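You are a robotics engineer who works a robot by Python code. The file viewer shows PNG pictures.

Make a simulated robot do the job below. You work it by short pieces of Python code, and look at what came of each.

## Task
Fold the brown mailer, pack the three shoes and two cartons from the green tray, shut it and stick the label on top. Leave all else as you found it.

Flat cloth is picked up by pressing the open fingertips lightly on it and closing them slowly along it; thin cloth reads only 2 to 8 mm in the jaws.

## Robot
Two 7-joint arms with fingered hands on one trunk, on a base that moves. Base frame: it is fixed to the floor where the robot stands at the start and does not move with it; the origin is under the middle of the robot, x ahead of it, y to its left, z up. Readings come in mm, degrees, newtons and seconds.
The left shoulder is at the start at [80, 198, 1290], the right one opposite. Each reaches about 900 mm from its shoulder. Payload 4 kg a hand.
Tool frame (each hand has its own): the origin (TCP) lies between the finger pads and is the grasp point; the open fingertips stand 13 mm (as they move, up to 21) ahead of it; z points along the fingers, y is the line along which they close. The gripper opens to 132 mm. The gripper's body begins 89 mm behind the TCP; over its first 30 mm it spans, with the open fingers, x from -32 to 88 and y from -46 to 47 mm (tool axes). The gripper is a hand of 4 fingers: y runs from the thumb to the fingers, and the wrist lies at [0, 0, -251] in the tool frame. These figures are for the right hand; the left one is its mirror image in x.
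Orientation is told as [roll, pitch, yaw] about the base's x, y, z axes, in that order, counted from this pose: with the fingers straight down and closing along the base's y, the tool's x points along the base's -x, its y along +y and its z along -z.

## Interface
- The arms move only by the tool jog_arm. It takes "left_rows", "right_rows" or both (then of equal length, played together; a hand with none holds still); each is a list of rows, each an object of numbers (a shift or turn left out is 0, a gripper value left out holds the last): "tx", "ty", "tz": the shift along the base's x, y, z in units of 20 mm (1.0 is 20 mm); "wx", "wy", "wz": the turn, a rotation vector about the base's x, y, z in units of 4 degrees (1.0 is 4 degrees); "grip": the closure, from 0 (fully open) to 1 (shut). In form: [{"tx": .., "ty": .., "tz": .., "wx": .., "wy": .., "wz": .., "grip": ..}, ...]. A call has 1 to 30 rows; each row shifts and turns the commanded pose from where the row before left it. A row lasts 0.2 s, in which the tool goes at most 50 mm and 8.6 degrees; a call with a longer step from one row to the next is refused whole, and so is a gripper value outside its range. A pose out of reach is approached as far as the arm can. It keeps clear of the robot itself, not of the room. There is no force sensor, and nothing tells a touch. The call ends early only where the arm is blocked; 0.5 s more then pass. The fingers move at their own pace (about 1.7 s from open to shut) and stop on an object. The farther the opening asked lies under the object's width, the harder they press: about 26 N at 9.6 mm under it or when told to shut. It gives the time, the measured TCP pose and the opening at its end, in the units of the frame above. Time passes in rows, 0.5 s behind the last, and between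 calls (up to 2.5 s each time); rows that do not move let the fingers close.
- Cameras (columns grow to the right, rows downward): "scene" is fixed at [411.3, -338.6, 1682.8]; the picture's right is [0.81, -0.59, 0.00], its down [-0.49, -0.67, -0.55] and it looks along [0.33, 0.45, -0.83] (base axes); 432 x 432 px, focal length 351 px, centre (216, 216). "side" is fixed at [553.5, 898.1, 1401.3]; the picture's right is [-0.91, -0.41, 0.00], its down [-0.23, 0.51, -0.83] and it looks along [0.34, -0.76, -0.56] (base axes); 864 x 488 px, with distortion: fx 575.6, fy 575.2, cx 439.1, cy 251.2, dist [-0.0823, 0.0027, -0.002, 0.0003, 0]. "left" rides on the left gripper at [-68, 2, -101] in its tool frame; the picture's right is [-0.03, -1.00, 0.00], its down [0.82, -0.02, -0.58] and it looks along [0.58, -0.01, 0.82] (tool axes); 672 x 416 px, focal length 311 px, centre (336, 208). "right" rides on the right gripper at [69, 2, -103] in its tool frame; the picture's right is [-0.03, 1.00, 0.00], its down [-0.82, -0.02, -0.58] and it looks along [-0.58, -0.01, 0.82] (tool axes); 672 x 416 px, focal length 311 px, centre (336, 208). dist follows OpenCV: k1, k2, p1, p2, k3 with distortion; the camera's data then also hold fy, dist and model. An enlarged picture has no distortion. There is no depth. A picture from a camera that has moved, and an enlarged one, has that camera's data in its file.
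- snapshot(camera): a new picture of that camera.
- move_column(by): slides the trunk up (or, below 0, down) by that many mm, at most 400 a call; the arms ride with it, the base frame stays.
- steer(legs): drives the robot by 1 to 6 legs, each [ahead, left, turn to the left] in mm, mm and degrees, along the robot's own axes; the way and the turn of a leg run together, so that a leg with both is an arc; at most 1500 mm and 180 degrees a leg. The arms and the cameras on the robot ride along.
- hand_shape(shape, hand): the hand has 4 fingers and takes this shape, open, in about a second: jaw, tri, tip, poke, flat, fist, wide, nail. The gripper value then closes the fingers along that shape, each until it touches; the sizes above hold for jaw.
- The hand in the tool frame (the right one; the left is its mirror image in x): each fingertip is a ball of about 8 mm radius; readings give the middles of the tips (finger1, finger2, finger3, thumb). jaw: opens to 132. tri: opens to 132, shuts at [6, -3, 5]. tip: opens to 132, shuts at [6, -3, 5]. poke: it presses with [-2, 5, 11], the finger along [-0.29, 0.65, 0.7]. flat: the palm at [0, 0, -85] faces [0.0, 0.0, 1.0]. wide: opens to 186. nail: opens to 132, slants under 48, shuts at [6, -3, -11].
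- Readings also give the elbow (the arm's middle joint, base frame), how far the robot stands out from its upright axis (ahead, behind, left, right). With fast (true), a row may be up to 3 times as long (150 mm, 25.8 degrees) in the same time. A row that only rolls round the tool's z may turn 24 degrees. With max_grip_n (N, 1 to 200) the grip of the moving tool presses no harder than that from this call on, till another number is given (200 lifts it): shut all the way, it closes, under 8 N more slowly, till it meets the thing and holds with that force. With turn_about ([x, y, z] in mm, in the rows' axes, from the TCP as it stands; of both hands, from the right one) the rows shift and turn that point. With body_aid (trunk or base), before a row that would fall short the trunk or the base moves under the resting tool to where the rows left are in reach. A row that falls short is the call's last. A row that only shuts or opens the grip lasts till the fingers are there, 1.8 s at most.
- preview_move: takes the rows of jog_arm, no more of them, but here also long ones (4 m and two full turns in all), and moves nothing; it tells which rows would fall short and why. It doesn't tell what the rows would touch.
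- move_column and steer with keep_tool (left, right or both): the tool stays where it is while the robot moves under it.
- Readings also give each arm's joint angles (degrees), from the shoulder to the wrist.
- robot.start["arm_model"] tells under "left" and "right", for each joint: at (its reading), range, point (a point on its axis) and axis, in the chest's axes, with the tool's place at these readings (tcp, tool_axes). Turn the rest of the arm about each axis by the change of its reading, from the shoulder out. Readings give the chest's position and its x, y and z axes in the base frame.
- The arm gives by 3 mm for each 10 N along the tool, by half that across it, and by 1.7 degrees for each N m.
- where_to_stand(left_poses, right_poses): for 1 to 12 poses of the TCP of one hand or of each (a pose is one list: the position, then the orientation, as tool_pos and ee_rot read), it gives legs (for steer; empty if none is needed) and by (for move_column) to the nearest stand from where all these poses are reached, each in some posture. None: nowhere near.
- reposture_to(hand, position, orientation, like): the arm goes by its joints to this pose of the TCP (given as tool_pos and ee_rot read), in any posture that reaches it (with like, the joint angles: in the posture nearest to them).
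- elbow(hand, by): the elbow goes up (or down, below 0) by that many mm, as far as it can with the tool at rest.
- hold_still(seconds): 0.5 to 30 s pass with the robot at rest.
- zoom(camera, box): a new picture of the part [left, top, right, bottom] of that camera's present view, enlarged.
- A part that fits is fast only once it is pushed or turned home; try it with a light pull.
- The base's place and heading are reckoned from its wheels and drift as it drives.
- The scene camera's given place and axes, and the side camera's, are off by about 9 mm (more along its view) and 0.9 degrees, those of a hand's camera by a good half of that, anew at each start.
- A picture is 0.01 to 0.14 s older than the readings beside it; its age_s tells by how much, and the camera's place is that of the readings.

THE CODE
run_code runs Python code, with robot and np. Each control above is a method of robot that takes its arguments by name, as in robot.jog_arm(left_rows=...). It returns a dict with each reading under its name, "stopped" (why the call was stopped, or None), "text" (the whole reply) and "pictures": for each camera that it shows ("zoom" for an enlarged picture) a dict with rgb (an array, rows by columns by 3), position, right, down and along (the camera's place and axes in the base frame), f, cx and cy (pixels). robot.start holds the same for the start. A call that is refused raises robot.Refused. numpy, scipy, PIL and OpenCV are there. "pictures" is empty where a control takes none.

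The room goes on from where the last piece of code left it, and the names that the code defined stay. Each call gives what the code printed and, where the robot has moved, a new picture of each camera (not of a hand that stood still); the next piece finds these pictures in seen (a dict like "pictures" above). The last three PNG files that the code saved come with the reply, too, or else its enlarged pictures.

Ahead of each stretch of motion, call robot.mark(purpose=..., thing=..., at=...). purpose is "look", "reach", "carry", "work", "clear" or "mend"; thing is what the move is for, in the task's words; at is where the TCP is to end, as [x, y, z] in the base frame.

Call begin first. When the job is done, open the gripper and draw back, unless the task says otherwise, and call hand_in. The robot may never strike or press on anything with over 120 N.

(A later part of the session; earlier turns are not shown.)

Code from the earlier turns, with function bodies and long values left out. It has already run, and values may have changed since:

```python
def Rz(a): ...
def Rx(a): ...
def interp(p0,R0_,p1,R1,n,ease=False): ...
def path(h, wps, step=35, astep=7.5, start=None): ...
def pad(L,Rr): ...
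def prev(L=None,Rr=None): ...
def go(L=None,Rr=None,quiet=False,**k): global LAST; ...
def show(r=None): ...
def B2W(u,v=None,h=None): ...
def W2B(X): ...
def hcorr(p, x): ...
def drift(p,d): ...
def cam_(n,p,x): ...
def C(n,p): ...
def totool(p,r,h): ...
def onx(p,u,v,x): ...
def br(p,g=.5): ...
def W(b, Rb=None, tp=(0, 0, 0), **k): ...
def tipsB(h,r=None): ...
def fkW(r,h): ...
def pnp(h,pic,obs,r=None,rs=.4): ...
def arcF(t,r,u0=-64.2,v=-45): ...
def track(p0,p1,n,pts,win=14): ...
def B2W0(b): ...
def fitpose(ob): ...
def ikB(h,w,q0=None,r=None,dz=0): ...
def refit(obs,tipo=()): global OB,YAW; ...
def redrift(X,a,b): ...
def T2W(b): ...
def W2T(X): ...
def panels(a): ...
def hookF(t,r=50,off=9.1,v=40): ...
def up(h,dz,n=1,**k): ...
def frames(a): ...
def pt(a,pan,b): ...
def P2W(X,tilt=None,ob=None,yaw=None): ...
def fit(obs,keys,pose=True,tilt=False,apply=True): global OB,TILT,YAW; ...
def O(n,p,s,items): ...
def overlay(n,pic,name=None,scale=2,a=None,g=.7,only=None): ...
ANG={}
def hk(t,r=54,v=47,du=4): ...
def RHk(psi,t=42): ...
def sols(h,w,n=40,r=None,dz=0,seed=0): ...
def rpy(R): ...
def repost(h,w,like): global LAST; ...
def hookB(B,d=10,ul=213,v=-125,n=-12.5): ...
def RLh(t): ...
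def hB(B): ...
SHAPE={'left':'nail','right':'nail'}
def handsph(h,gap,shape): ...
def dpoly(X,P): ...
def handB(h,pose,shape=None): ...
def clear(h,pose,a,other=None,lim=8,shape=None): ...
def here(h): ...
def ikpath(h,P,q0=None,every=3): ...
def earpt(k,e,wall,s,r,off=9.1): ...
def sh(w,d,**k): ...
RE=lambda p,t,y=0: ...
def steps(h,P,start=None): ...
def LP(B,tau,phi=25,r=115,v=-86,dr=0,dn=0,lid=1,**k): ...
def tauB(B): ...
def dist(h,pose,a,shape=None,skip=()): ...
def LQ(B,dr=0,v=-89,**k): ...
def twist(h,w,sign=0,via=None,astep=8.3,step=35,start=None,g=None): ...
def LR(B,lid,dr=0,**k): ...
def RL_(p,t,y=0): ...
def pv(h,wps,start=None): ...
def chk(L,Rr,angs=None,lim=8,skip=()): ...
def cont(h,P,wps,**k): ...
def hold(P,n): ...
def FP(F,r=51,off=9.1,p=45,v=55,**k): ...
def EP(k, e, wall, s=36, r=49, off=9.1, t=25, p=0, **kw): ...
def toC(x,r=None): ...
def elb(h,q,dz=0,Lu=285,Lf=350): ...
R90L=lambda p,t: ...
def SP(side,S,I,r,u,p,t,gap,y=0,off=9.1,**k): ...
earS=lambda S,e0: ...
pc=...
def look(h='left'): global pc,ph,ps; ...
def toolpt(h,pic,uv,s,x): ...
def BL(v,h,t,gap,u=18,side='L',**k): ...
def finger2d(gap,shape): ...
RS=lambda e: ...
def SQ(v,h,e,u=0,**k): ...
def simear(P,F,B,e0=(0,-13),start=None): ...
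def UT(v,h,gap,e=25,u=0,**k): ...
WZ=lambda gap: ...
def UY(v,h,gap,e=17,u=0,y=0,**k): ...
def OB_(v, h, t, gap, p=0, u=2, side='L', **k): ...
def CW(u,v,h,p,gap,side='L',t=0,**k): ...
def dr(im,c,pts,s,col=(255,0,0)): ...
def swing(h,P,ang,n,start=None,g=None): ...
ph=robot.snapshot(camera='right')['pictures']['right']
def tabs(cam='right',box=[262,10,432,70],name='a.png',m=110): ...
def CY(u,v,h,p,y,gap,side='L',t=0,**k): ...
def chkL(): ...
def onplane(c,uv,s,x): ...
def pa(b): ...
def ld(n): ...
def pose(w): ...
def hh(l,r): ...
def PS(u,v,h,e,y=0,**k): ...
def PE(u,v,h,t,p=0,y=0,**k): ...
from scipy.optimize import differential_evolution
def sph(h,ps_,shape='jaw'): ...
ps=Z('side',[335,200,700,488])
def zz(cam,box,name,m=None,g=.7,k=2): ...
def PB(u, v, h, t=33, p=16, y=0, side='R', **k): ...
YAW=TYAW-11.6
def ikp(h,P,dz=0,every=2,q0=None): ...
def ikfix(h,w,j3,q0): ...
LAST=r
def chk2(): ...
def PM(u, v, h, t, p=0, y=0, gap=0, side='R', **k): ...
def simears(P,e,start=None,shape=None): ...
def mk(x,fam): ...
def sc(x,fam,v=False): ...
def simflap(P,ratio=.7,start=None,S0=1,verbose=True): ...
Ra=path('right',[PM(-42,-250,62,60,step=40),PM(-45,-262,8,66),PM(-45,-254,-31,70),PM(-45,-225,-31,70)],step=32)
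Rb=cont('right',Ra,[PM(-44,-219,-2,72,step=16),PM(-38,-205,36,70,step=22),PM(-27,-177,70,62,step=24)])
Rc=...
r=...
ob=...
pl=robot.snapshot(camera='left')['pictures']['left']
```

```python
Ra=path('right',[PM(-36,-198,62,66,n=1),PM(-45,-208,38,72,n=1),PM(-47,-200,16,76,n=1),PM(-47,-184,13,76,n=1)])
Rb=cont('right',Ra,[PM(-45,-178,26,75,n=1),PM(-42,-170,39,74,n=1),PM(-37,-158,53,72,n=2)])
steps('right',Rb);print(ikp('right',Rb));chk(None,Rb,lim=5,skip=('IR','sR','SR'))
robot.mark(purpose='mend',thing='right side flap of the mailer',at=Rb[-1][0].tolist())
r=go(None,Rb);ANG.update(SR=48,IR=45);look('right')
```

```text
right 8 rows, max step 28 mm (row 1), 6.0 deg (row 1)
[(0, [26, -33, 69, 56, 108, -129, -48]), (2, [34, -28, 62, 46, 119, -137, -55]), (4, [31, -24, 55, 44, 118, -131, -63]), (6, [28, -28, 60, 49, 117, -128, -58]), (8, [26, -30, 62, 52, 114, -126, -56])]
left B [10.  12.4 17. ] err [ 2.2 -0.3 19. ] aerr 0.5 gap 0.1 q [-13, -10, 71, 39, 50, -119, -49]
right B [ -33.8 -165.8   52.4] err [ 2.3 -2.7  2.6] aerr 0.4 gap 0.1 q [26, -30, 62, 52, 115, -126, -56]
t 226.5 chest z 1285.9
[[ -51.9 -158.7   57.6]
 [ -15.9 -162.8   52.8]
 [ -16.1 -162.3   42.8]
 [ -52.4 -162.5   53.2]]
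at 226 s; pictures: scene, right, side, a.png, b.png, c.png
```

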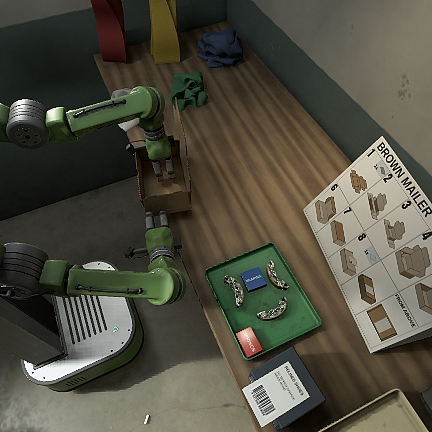

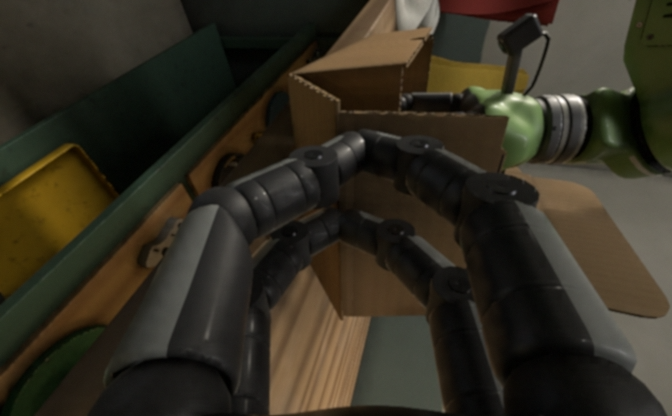

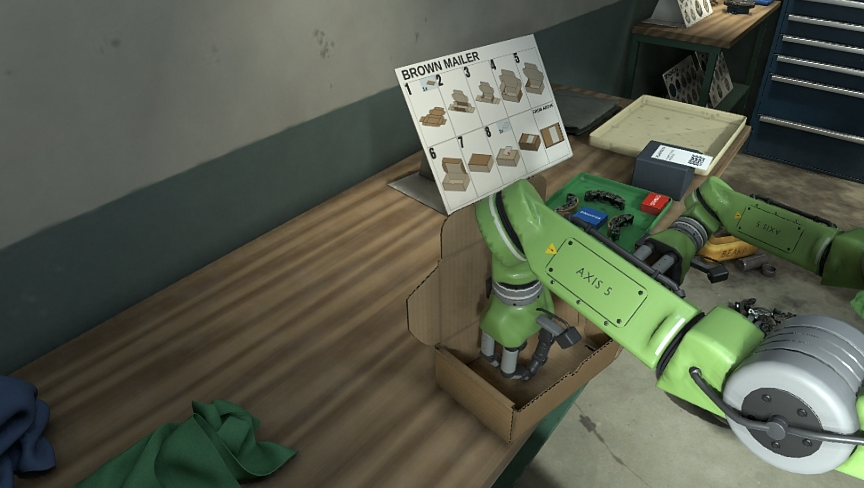

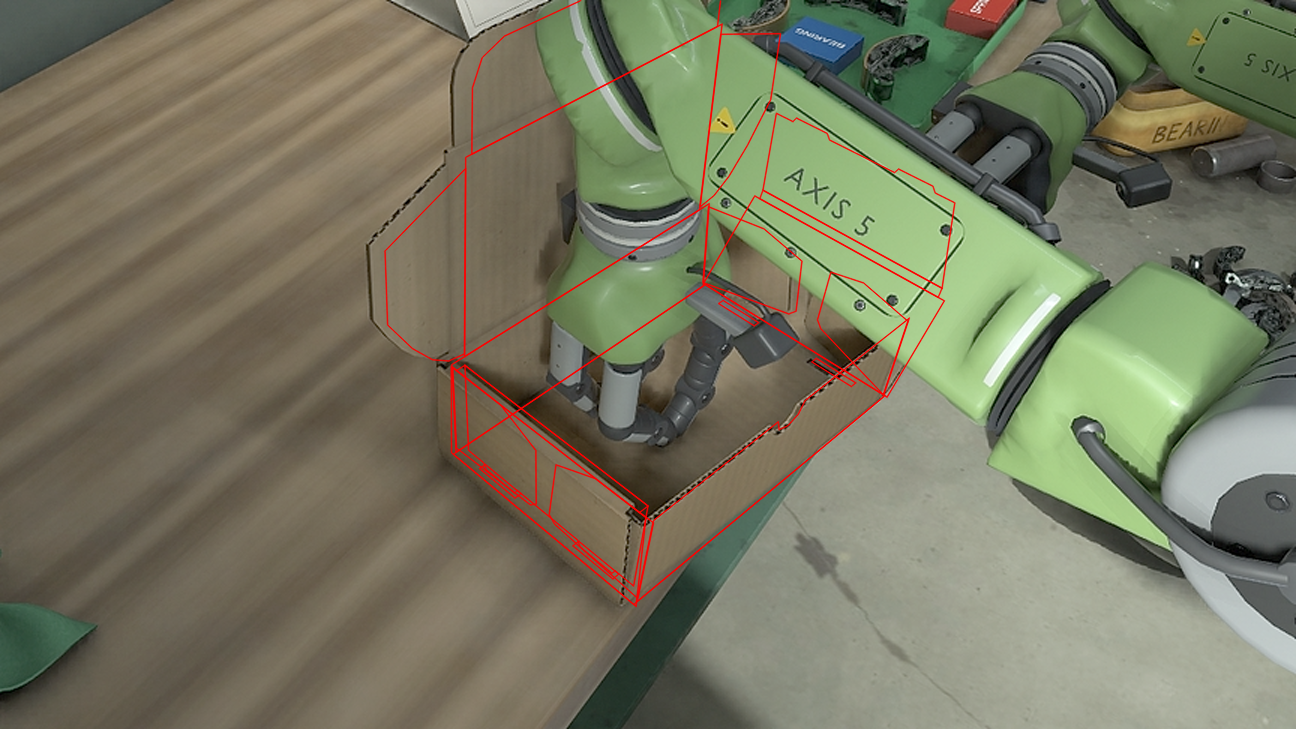

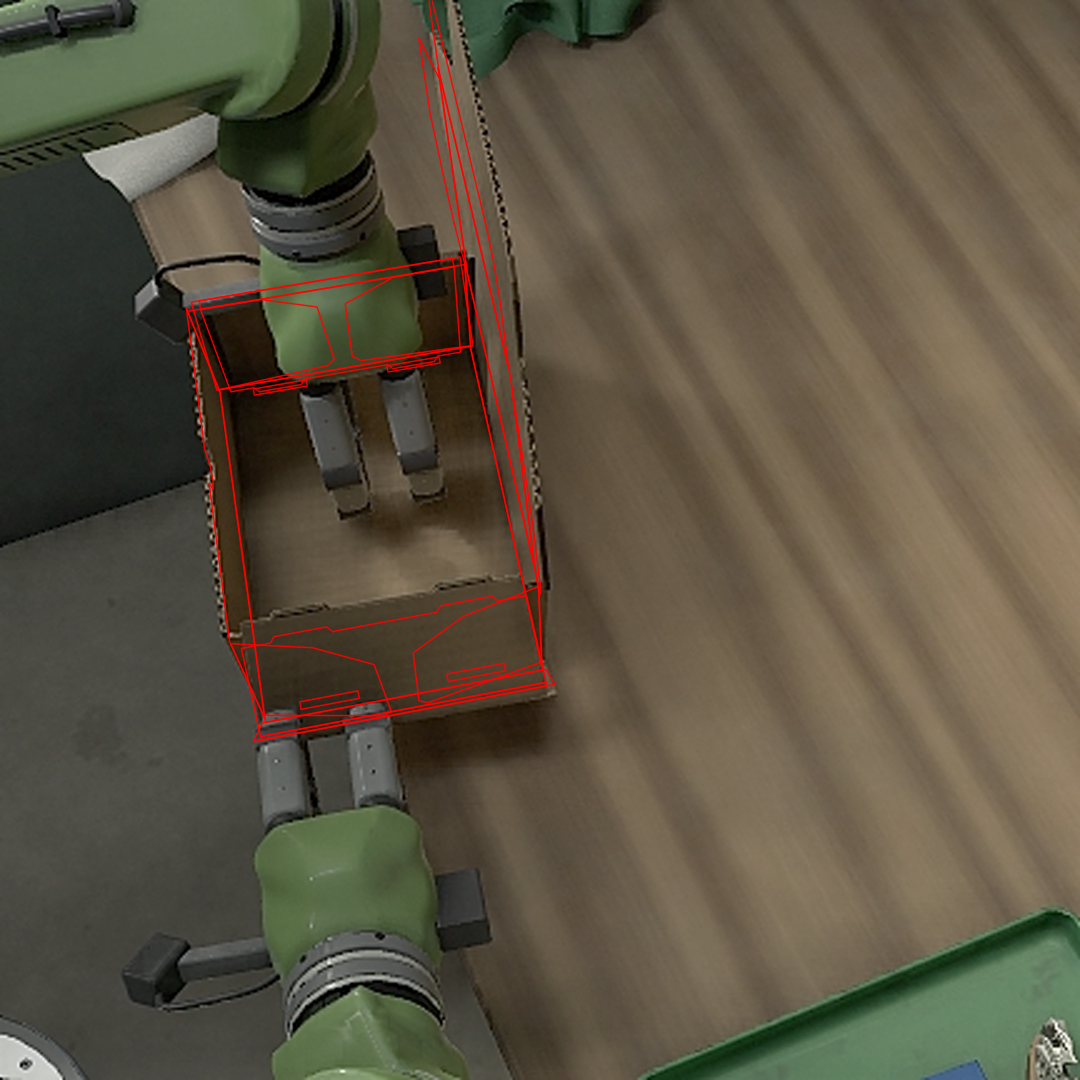

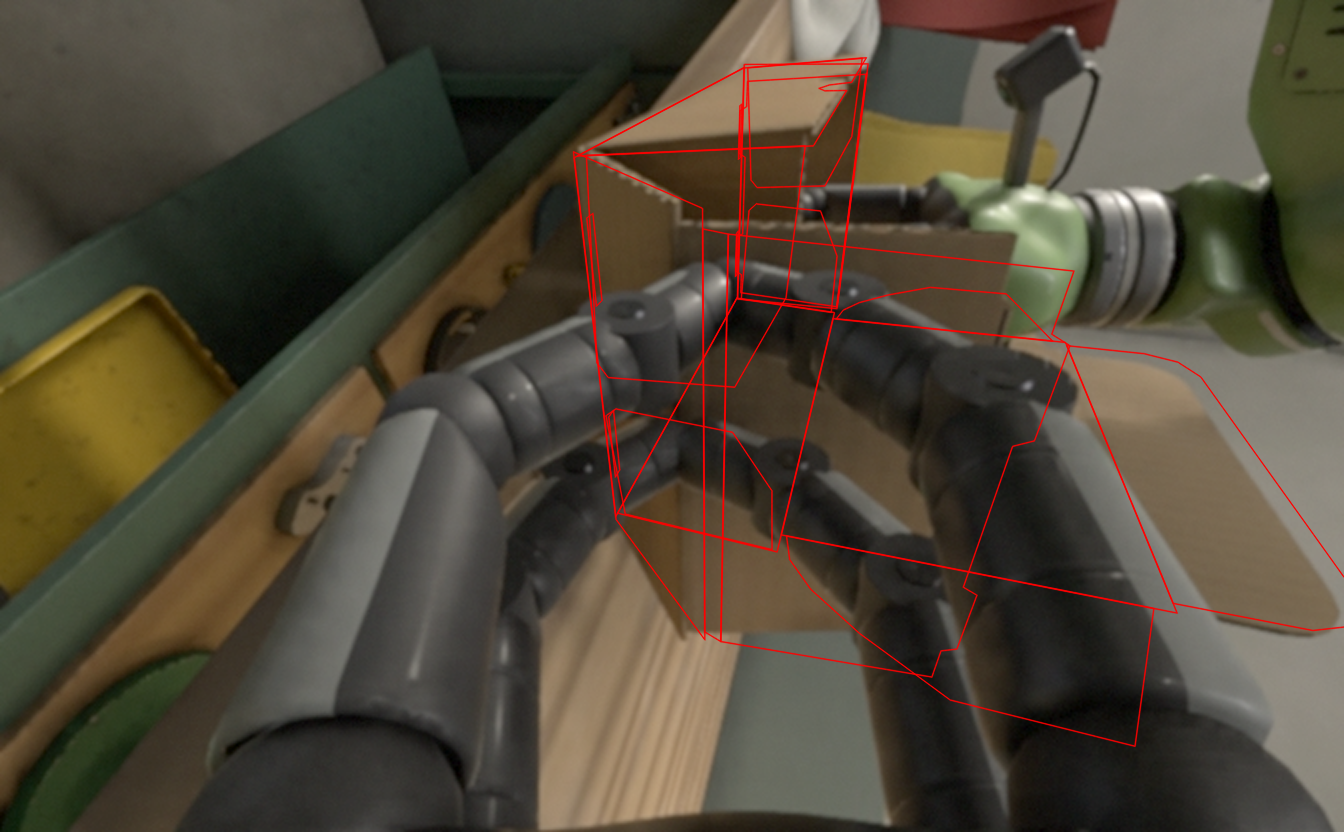

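```python
ob=O('scene',pc,2.5,[('SR',(67.5,-171),(555,692)),('IR',(60.2,-237.7),(519,576)),('IR',(-60.2,-237.7),(241,623))])+O('right',ph,2,[('SR',(-67.5,-171),(675,202)),('SR',(67.5,-171),(684,636)),('IR',(-60.2,-237.7),(1014,234)),('SR',(-67.5,-107),(579,151)),('F',(-129,-105),(808,132))])
ob+=O('side',ps,1.5,[('SL',(-67.5,107),(621,604)),('SL',(-67.5,171),(628,514)),('SL',(67.5,171),(438,368)),('lid',(257.5,96),(446,152)),('F',(-129,105),(642,523)),('B',(129,105),(445,358))])
ANG.update(SR=42,IR=62);fit(ob,['SR','IR','F','B','lid'])
pl=robot.snapshot(camera='left')['pictures']['left'];overlay('left',pl,'a.png',2);zz('left',[0,60,180,240],'b.png',k=2);zz('side',[420,310,560,450],'c.png',k=1.5);print(tipsB('left'),LAST['left_fingertips'])
```

```text
T [50.6 28.5] yaw-T -12.8 tilt [ 0.  0. -0.] {'SR': 42.1, 'IR': 67.3, 'F': 82.9, 'B': 87.7, 'lid': -0.5}
res [0.2 1.  0.5 1.7 2.4 1.1 1.4 2.1 0.4 1.3 3.2 1.1 0.7 2.6]
[[-10.7   1.4  12.6]
 [ 25.3   2.2  14.5]
 [ 24.4  10.9  13.4]
 [-11.4   9.8  13. ]] [[-17.8, 6.2, 4.5], [18.3, 5.8, 4.5], [17.4, -2.9, 4.1], [-18.3, -2.0, 2.7]]
at 226 s; pictures: a.png, b.png, c.png
```

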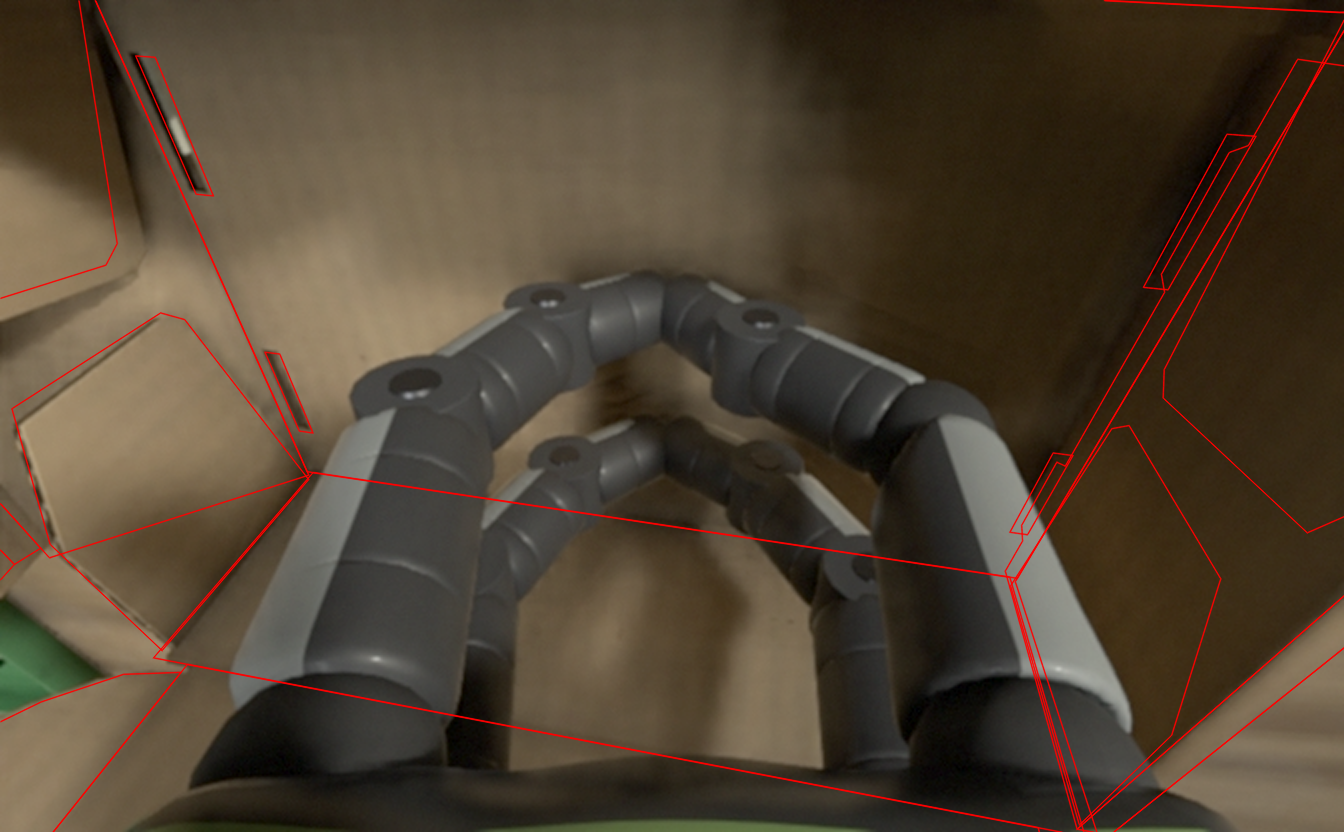

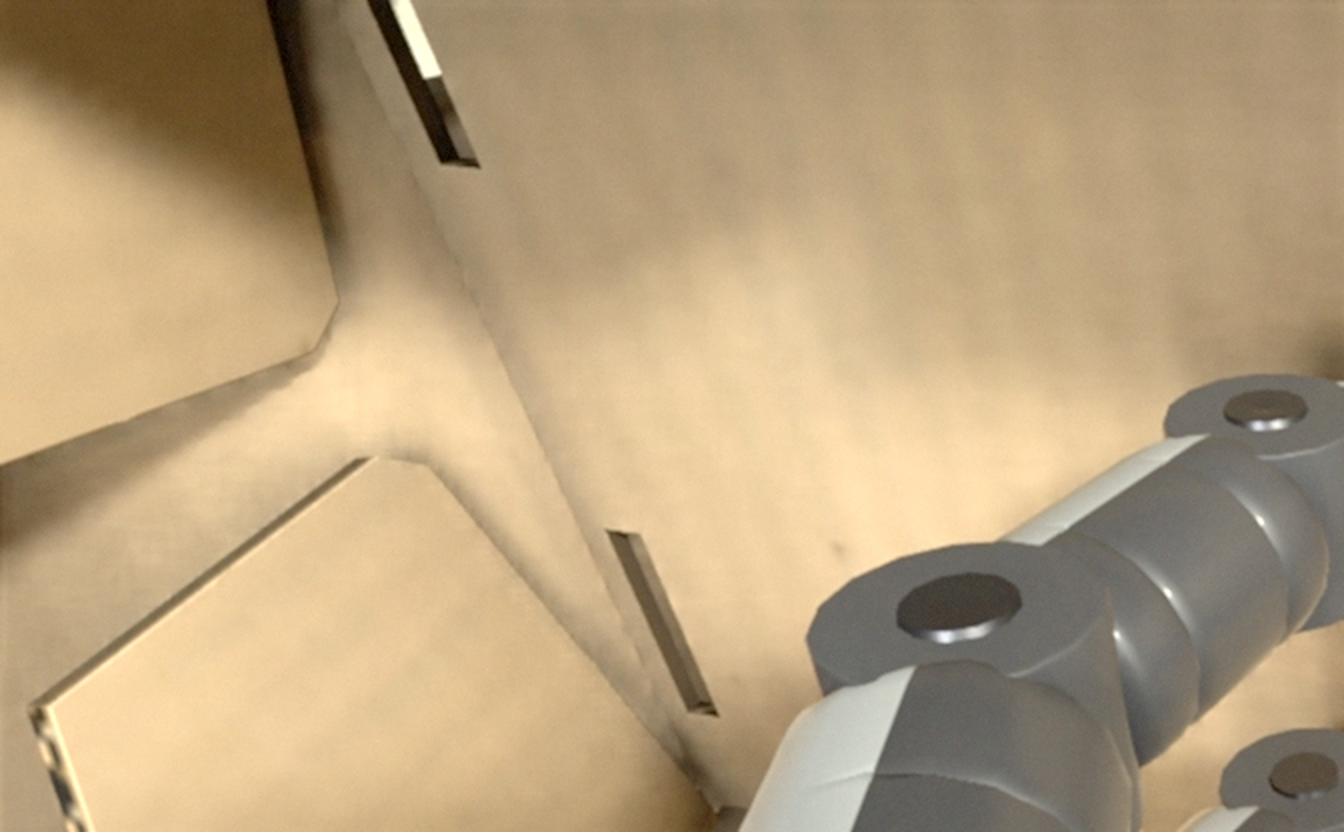

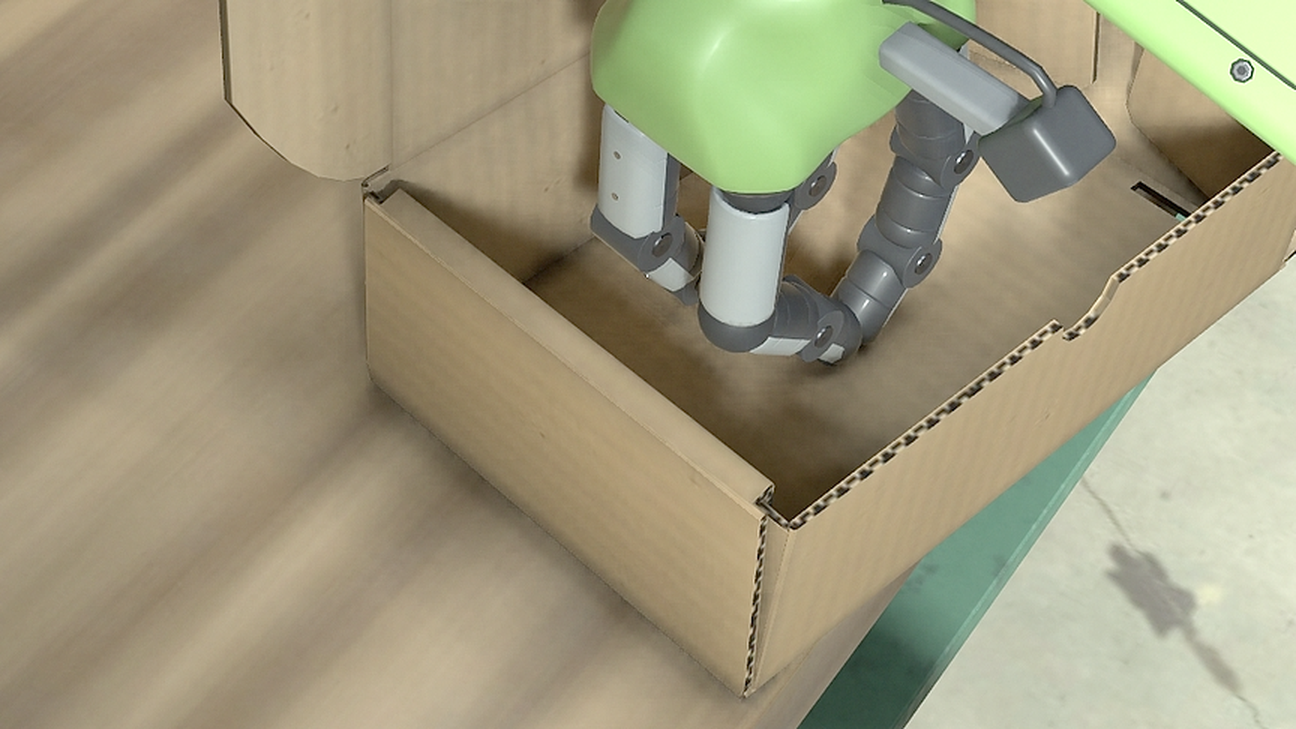

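```python
a=dict(ANG,IL=180,B=87,F=85,lid=0,dL=3);PN=panels(a)
for uc in(-34,-28,-22):
    o=differential_evolution(sc,[(0,30),(uc-.1,uc),(0,18),(-5,10),(5,30),(15,25),(-20,20),(0,25)],args=('E',),maxiter=20,popsize=8,seed=2,polish=False);sc(o.x,'E',True)
print(tipsB('right'))
```

```text
[  7. -34.  17.  -5.  16.  25. -11.   6.] hands (np.float64(12.7), 'pip+o', 'dip-c') lid 3.8 front 5.0
[ 11. -28.  17.  -2.  22.  23.  -7.  11.] hands (np.float64(12.5), 'palm', 'cam') lid 3.8 front 6.3
[ 16. -22.  18.  -3.  18.  20.  -1.  12.] hands (np.float64(14.0), 'palm', 'prox+c') lid 6.5 front 7.5
[[ -51.4 -163.9   57.6]
 [ -15.3 -167.3   52.8]
 [ -15.6 -166.7   42.8]
 [ -51.8 -167.7   53.2]]
at 226 s; pictures: none, as the robot has not moved
```

```python
def TM(u,v,h,t,p=0,y=0,gap=0,side='R',**k):
    mx=186 if SHAPE['right' if side=='R' else 'left']=='wide' else 132
    return W((u,v,h),RE(p,t,y) if side=='R' else RL_(p,t,y),(0,-max(gap/2+8,5) if gap>0 else -5,5),g=1-gap/mx,**k)
Rr=path('right',[PM(-35,-150,63,70,n=1),PM(-35,-134,70.5,67,n=2),PM(-35,-121,72,64,n=1),PM(-35,-112.5,71.5,62,n=1),TM(-35,-115,56,58,gap=20,n=2),TM(-35,-115,54,48,gap=38,n=2),TM(-35,-115,52,36,2,gap=42,n=2),TM(-35,-115,50,27,3,gap=40,n=2)])
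p,R,g=here('left');c=p+R@[0,0,3];Rn=Rz(YAW)@Rx(-8)@Rz(-YAW)@R
L=path('left',[dict(p=c-Rn@[0,0,3],R=Rn,n=5)])
steps('right',Rr);print(ikp('right',Rr,every=3));chk(L,Rr,angs=[dict(SR=s,IR=i) for s,i in((52,67),(60,67),(68,67),(80,67),(90,67),(90,67),(90,67),(90,67),(90,67),(90,72),(90,80),(90,88),(90,95))],lim=6,skip=('L base','L TABLE','R sR','R SR'))
```

```text
right 13 rows, max step 16 mm (row 0), 6.1 deg (row 9)
[(0, [26, -30, 62, 52, 114, -126, -56]), (3, [20, -35, 66, 59, 106, -118, -53]), (6, [13, -38, 68, 64, 97, -112, -49]), (9, [5, -39, 73, 67, 84, -112, -39]), (12, [-6, -38, 77, 69, 66, -114, -28]), (13, [-9, -37, 78, 68, 62, -116, -25])]
0 ['R IR:ball+c -3']
1 ['R IR:ball+c -3']
2 ['R IR:ball+c -2']
3 ['R eFR:ball-o -1', 'R IR:ball+o -3']
4 ['R eFR:ball-o -4', 'R IR:ball+c -1']
5 ['R eFR:ball-o -5', 'R IR:ball+o 0']
6 ['R eFR:ball-c -4', 'R IR:ball+o 3']
7 ['R eFR:ball-c -5', 'R IR:ball+c 4']
8 ['R eFR:ball-c -4', 'R IR:ball+o 3']
9 ['R eFR:ball-c -4', 'R IR:ball+c 1']
10 ['R eFR:dist-o -4', 'R IR:ball+c 0']
11 ['R eFR:dist-o -5', 'R IR:ball+c 0']
12 ['R eFR:dist-o -5', 'R IR:ball+c -1']
at 226 s; pictures: none, as the robot has not moved
```

```python
robot.mark(purpose='work',thing='right side wall of the mailer',at=Rr[4][0].tolist())
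r=go(L,Rr[:5]);ANG.update(SR=88,IR=60,eFR=89,eBR=89);look('right');RestR=Rr[5:]
```

```text
left B [ 7.7 12.6 16.2] err [ 4.7  2.7 18.3] aerr 0.5 gap 0.1 q [-8, -10, 70, 37, 58, -118, -52]
right B [ -32.7 -120.6   70.4] err [ 1.5 -2.2  0.9] aerr 0.3 gap 0.1 q [14, -37, 67, 63, 100, -113, -50]
t 227.9 chest z 1285.7
[[ -51.1 -111.7   74.5]
 [ -14.8 -117.6   70.3]
 [ -15.  -118.8   60.3]
 [ -51.8 -117.7   73. ]]
at 232 s; pictures: scene, right, left, side, a.png, b.png, c.png
```

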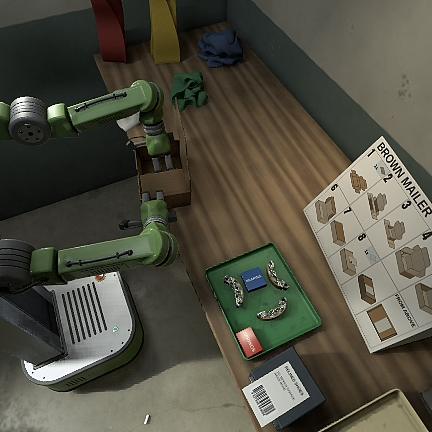

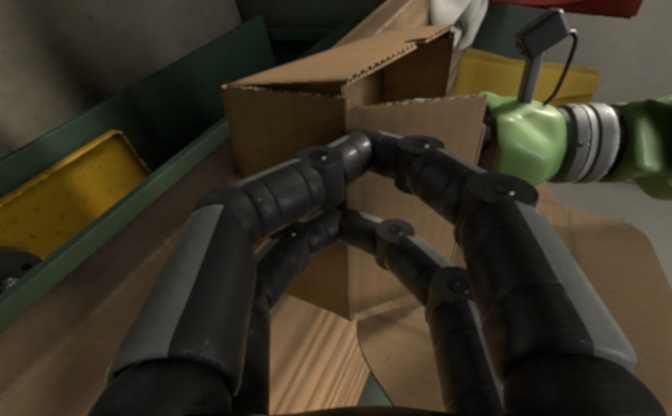

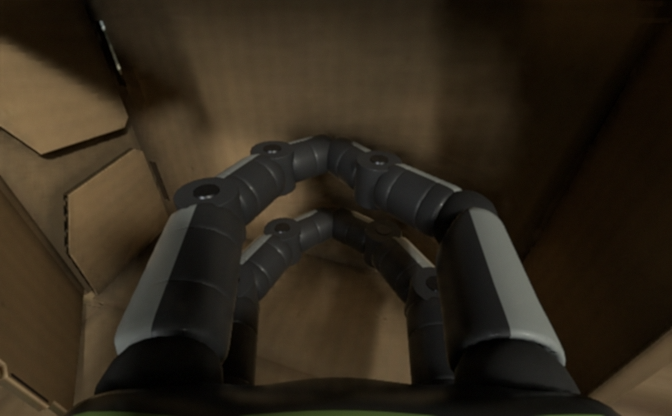

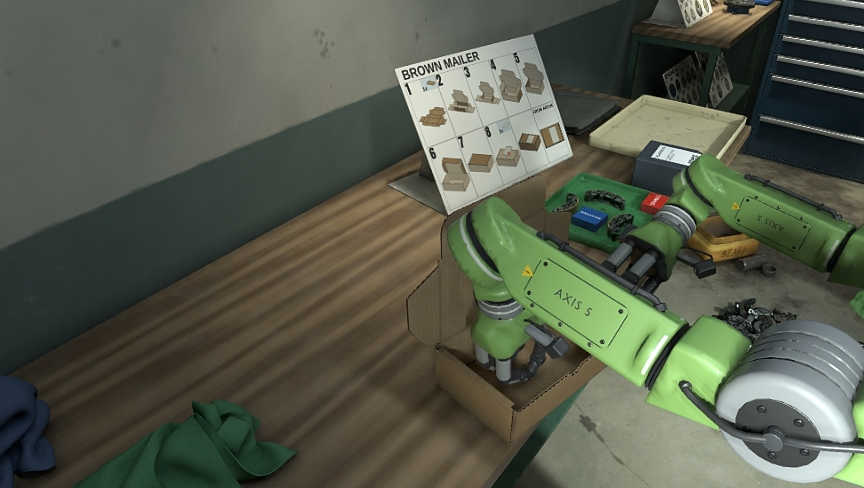

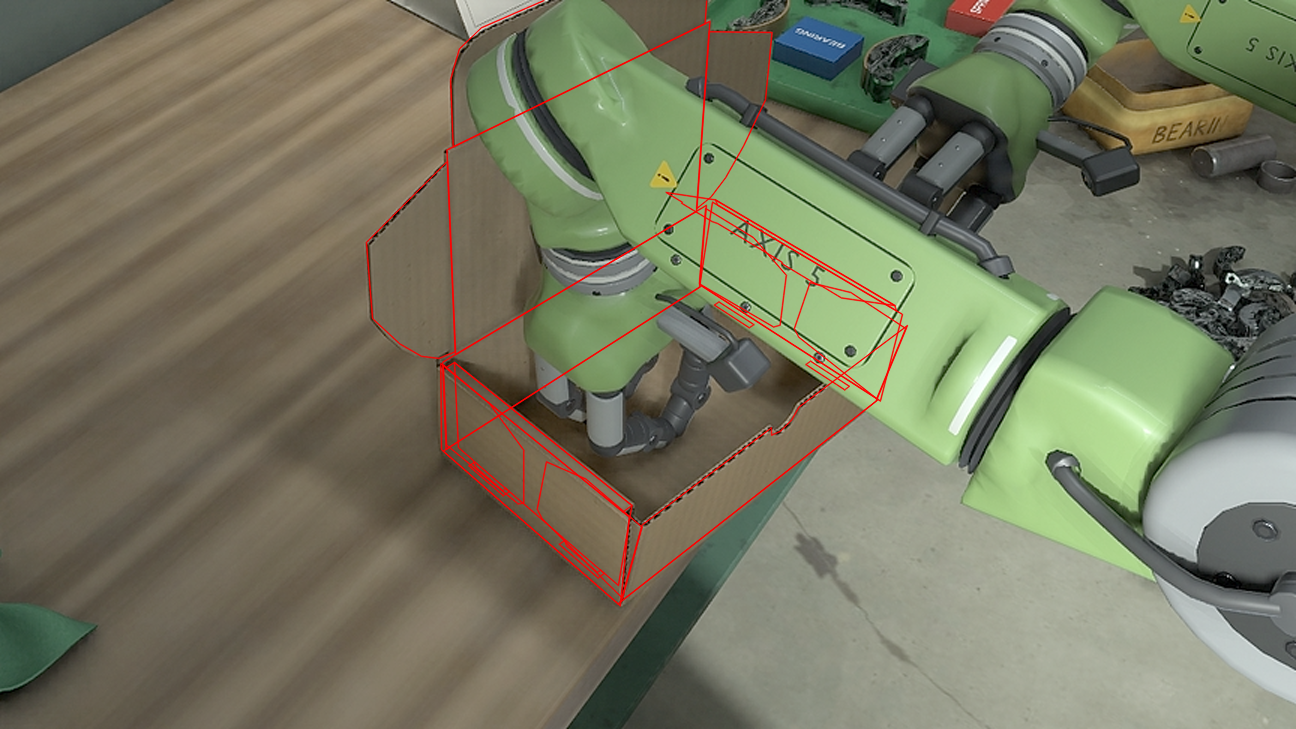

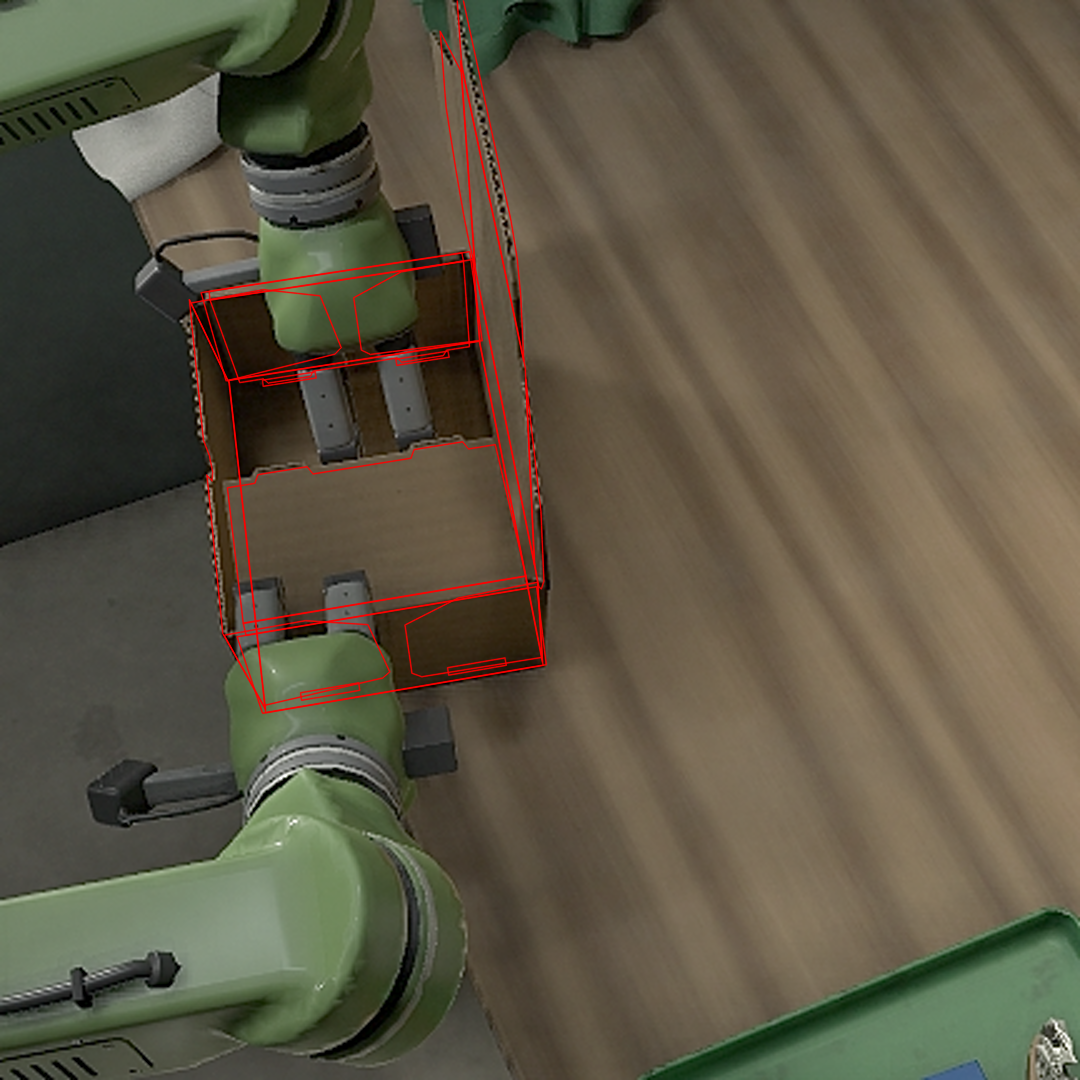

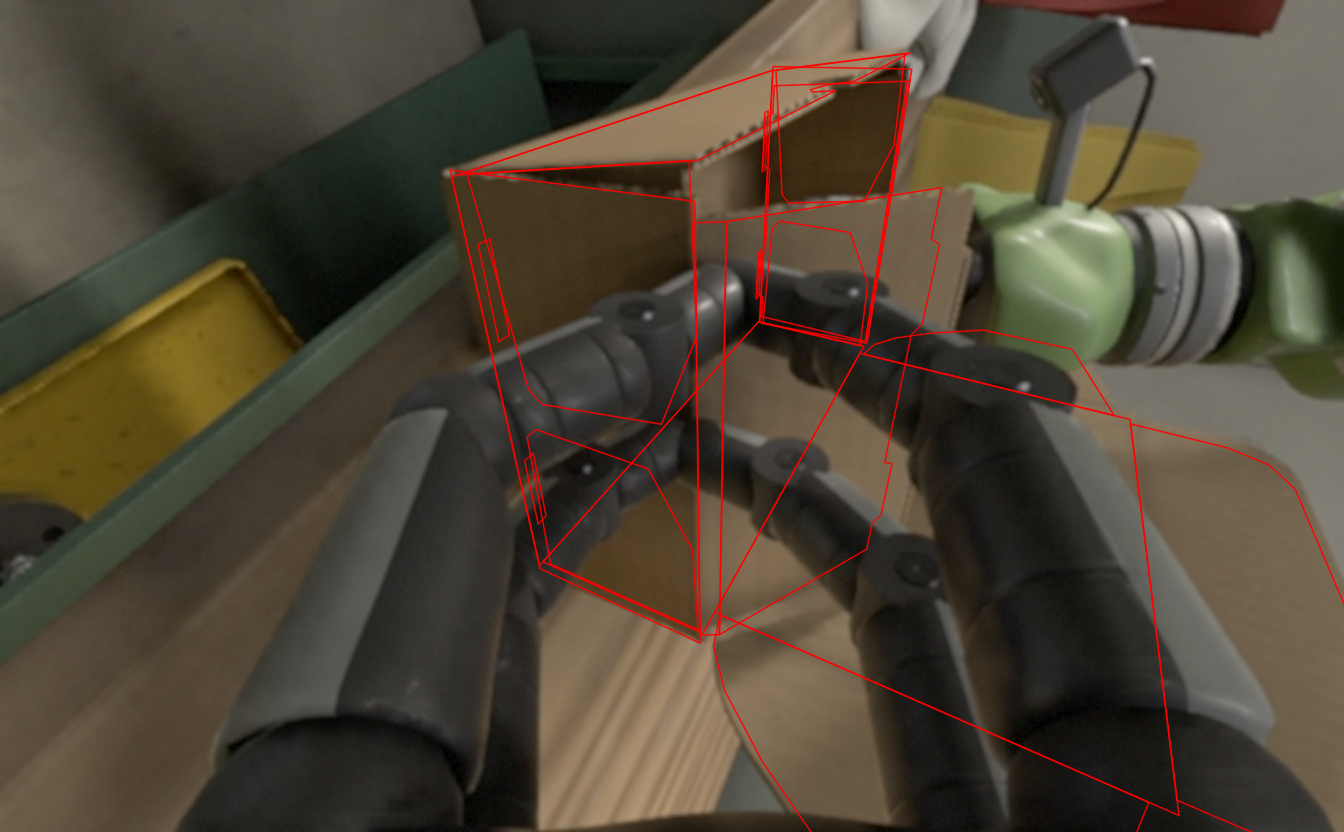

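```python
robot.mark(purpose='work',thing='right inner wall of the mailer',at=RestR[-1][0].tolist())
r=go(None,RestR);ANG.update(SR=89,IR=95);look('right')
```

```text
left B [ 7.5 12.6 16.4] err [ 4.5  2.8 18.5] aerr 0.5 gap 0.1 q [-8, -10, 70, 37, 58, -118, -53]
right B [-32.5 -96.6  79.6] err [ 1.2 -5.3 12.4] aerr 0.4 gap 38.9 q [-9, -37, 80, 67, 64, -119, -23]
t 235.0 chest z 1286.8
[[ -51.5  -69.2   88.2]
 [ -14.4  -77.2   87.4]
 [ -14.  -116.    66.3]
 [ -51.4 -111.3   72.7]]
at 235 s; pictures: scene, right, side, a.png, b.png, c.png
```

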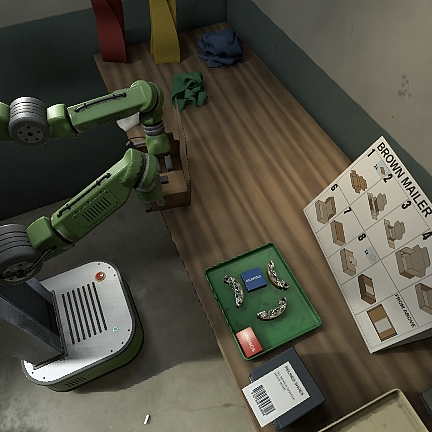

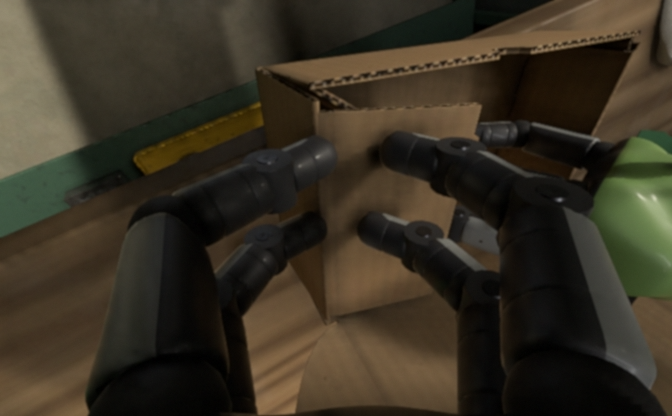

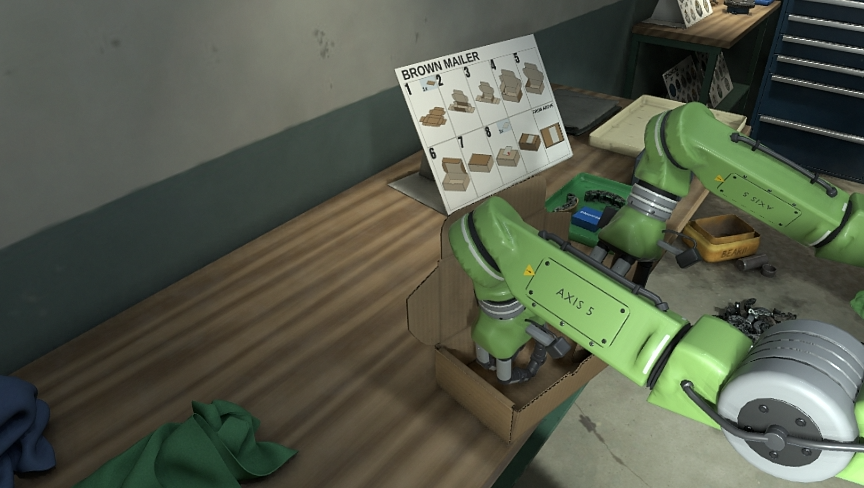

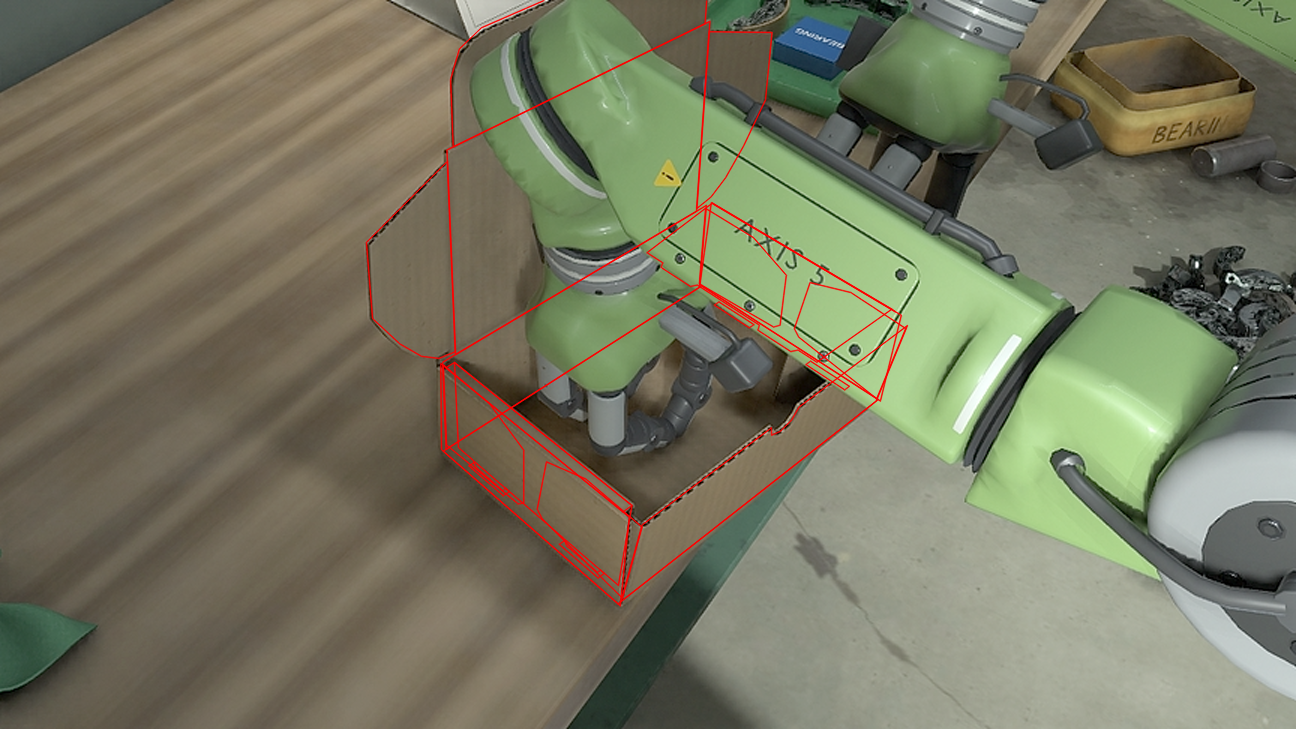

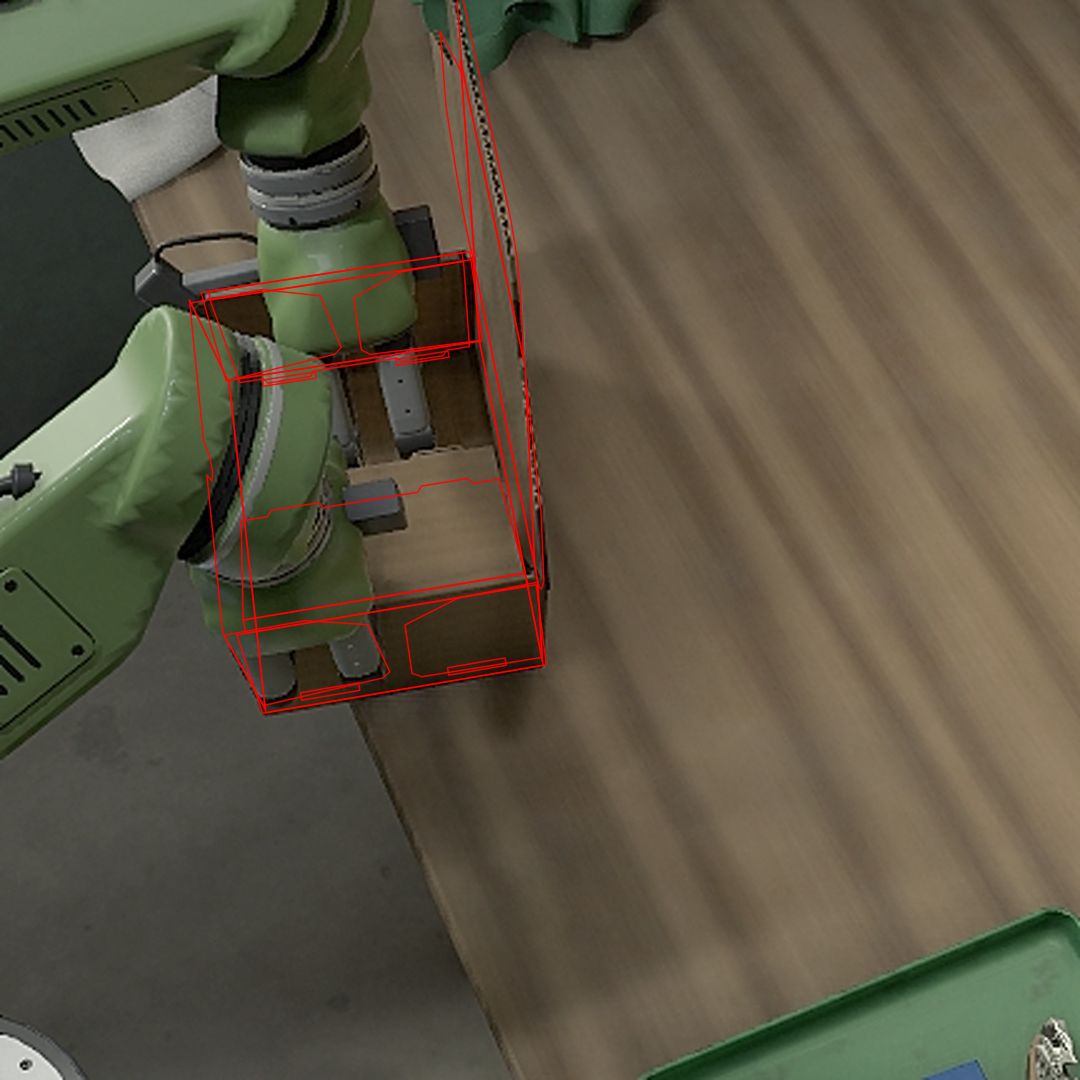

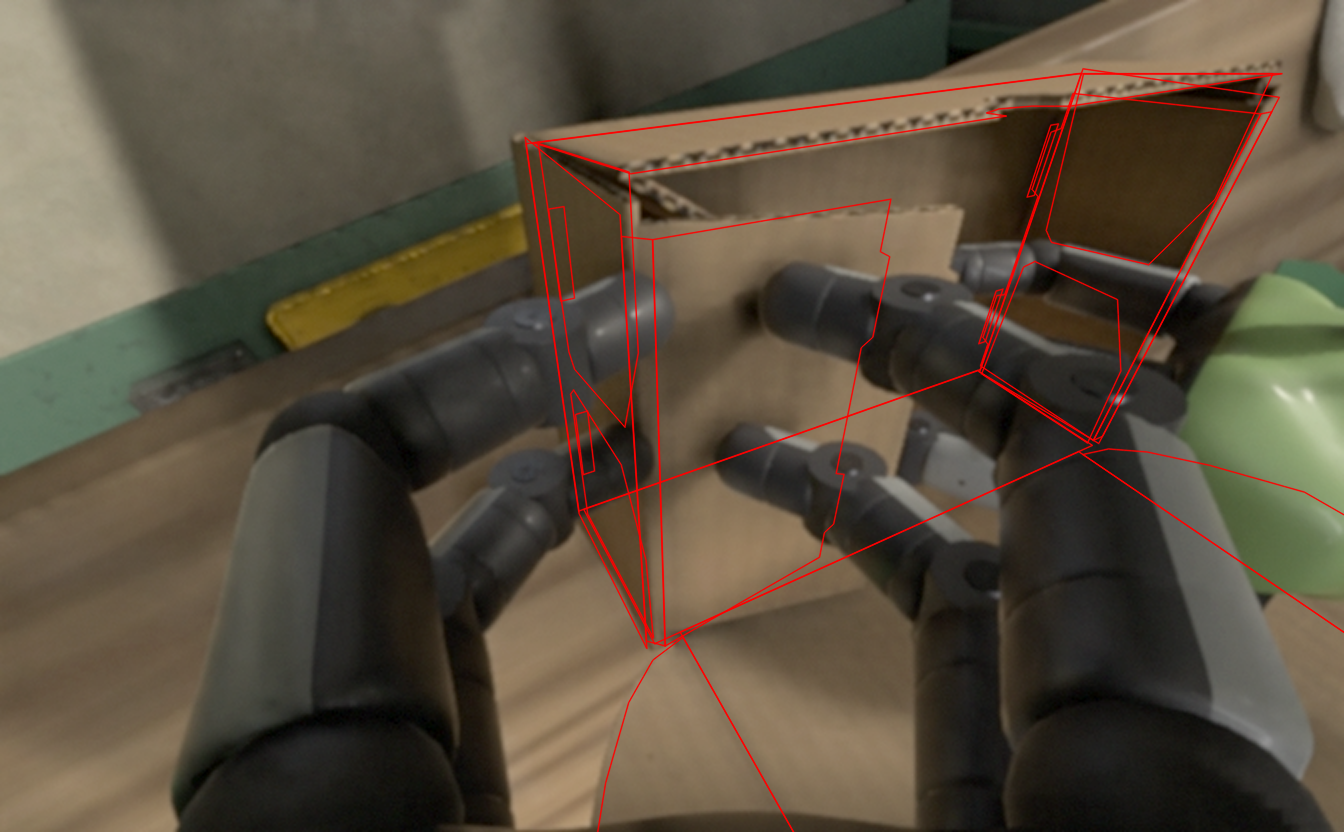

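```python
Rr=path('right',[PM(-35,-66,81,12,4,gap=43,n=2),PM(-35,-64,71,9,5,gap=44,n=1),PM(-35,-64.5,57,13,6,gap=39,n=2),PM(-34,-72,42,15,7,gap=30,n=2),PM(-34,-81,30,15,7,-2,gap=20,n=2)])
Rr=cont('right',Rr,[CY(-34,103.5,22,7,-3,0,side='R',t=15,n=2)]);Rr=hold(Rr,1)
steps('right',Rr);print(ikp('right',Rr,every=3));chk(None,Rr,angs=[dict(SR=90,IR=i) for i in(78,88,97,108,120,132,145,155,165,172,180)],lim=5,skip=('R e',))
```

```text
right 12 rows, max step 9 mm (row 2), 7.5 deg (row 0)
[(0, [-10, -37, 77, 68, 62, -116, -24]), (3, [-21, -31, 82, 60, 50, -127, -10]), (6, [-19, -34, 76, 66, 48, -118, -18]), (9, [-18, -35, 73, 68, 46, -113, -20]), (12, [-17, -35, 72, 68, 45, -112, -20])]
0 ['R SR:ball-c 3', 'R sR:ball-o 4', 'R IR:ball+c -9']
1 ['R IR:ball+c -0']
2 ['R IR:ball+c -4']
3 ['R SR:ball-o 5', 'R IR:ball+c -3']
4 ['R SR:ball-o 2', 'R IR:ball+c -2']
5 ['R SR:ball-o 1', 'R IR:ball+c -2']
6 ['R SR:ball-c 0', 'R IR:ball+c -1']
7 ['R SR:ball-c -0', 'R IR:ball+c -0']
8 ['R SR:ball-c -1', 'R IR:ball+o 1']
9 ['R SR:ball-c -4', 'R IR:ball+o -2']
10 ['R SR:ball-c -6', 'R IR:ball+o -4']
11 ['R SR:ball-c -6', 'R IR:ball+o -4']
at 235 s; pictures: none, as the robot has not moved
```

```python
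robot.mark(purpose='work',thing='right inner wall of the mailer',at=Rr[4][0].tolist())
r=go(None,Rr[:4]);RestR=Rr[4:];ANG.update(SR=89,IR=108);print(tipsB('right'));ph=robot.snapshot(camera='right')['pictures']['right'];overlay('right',ph,'a.png',2)
```

```text
left B [ 6.1 11.  15.7] err [ 2.6  1.9 17.8] aerr 0.5 gap 0.1 q [-8, -10, 70, 37, 58, -118, -53]
right B [-32.9 -91.7  81.2] err [ 2.5  0.7 17.7] aerr 0.3 gap 41.2 q [-20, -32, 83, 61, 51, -126, -10]
t 236.5 chest z 1285.5
[[ -50.4  -61.6   80.3]
 [ -14.3  -63.    83.5]
 [ -14.5 -118.9   73. ]
 [ -51.2 -111.6   73.3]]
at 236 s; pictures: scene, right, side, a.png
```

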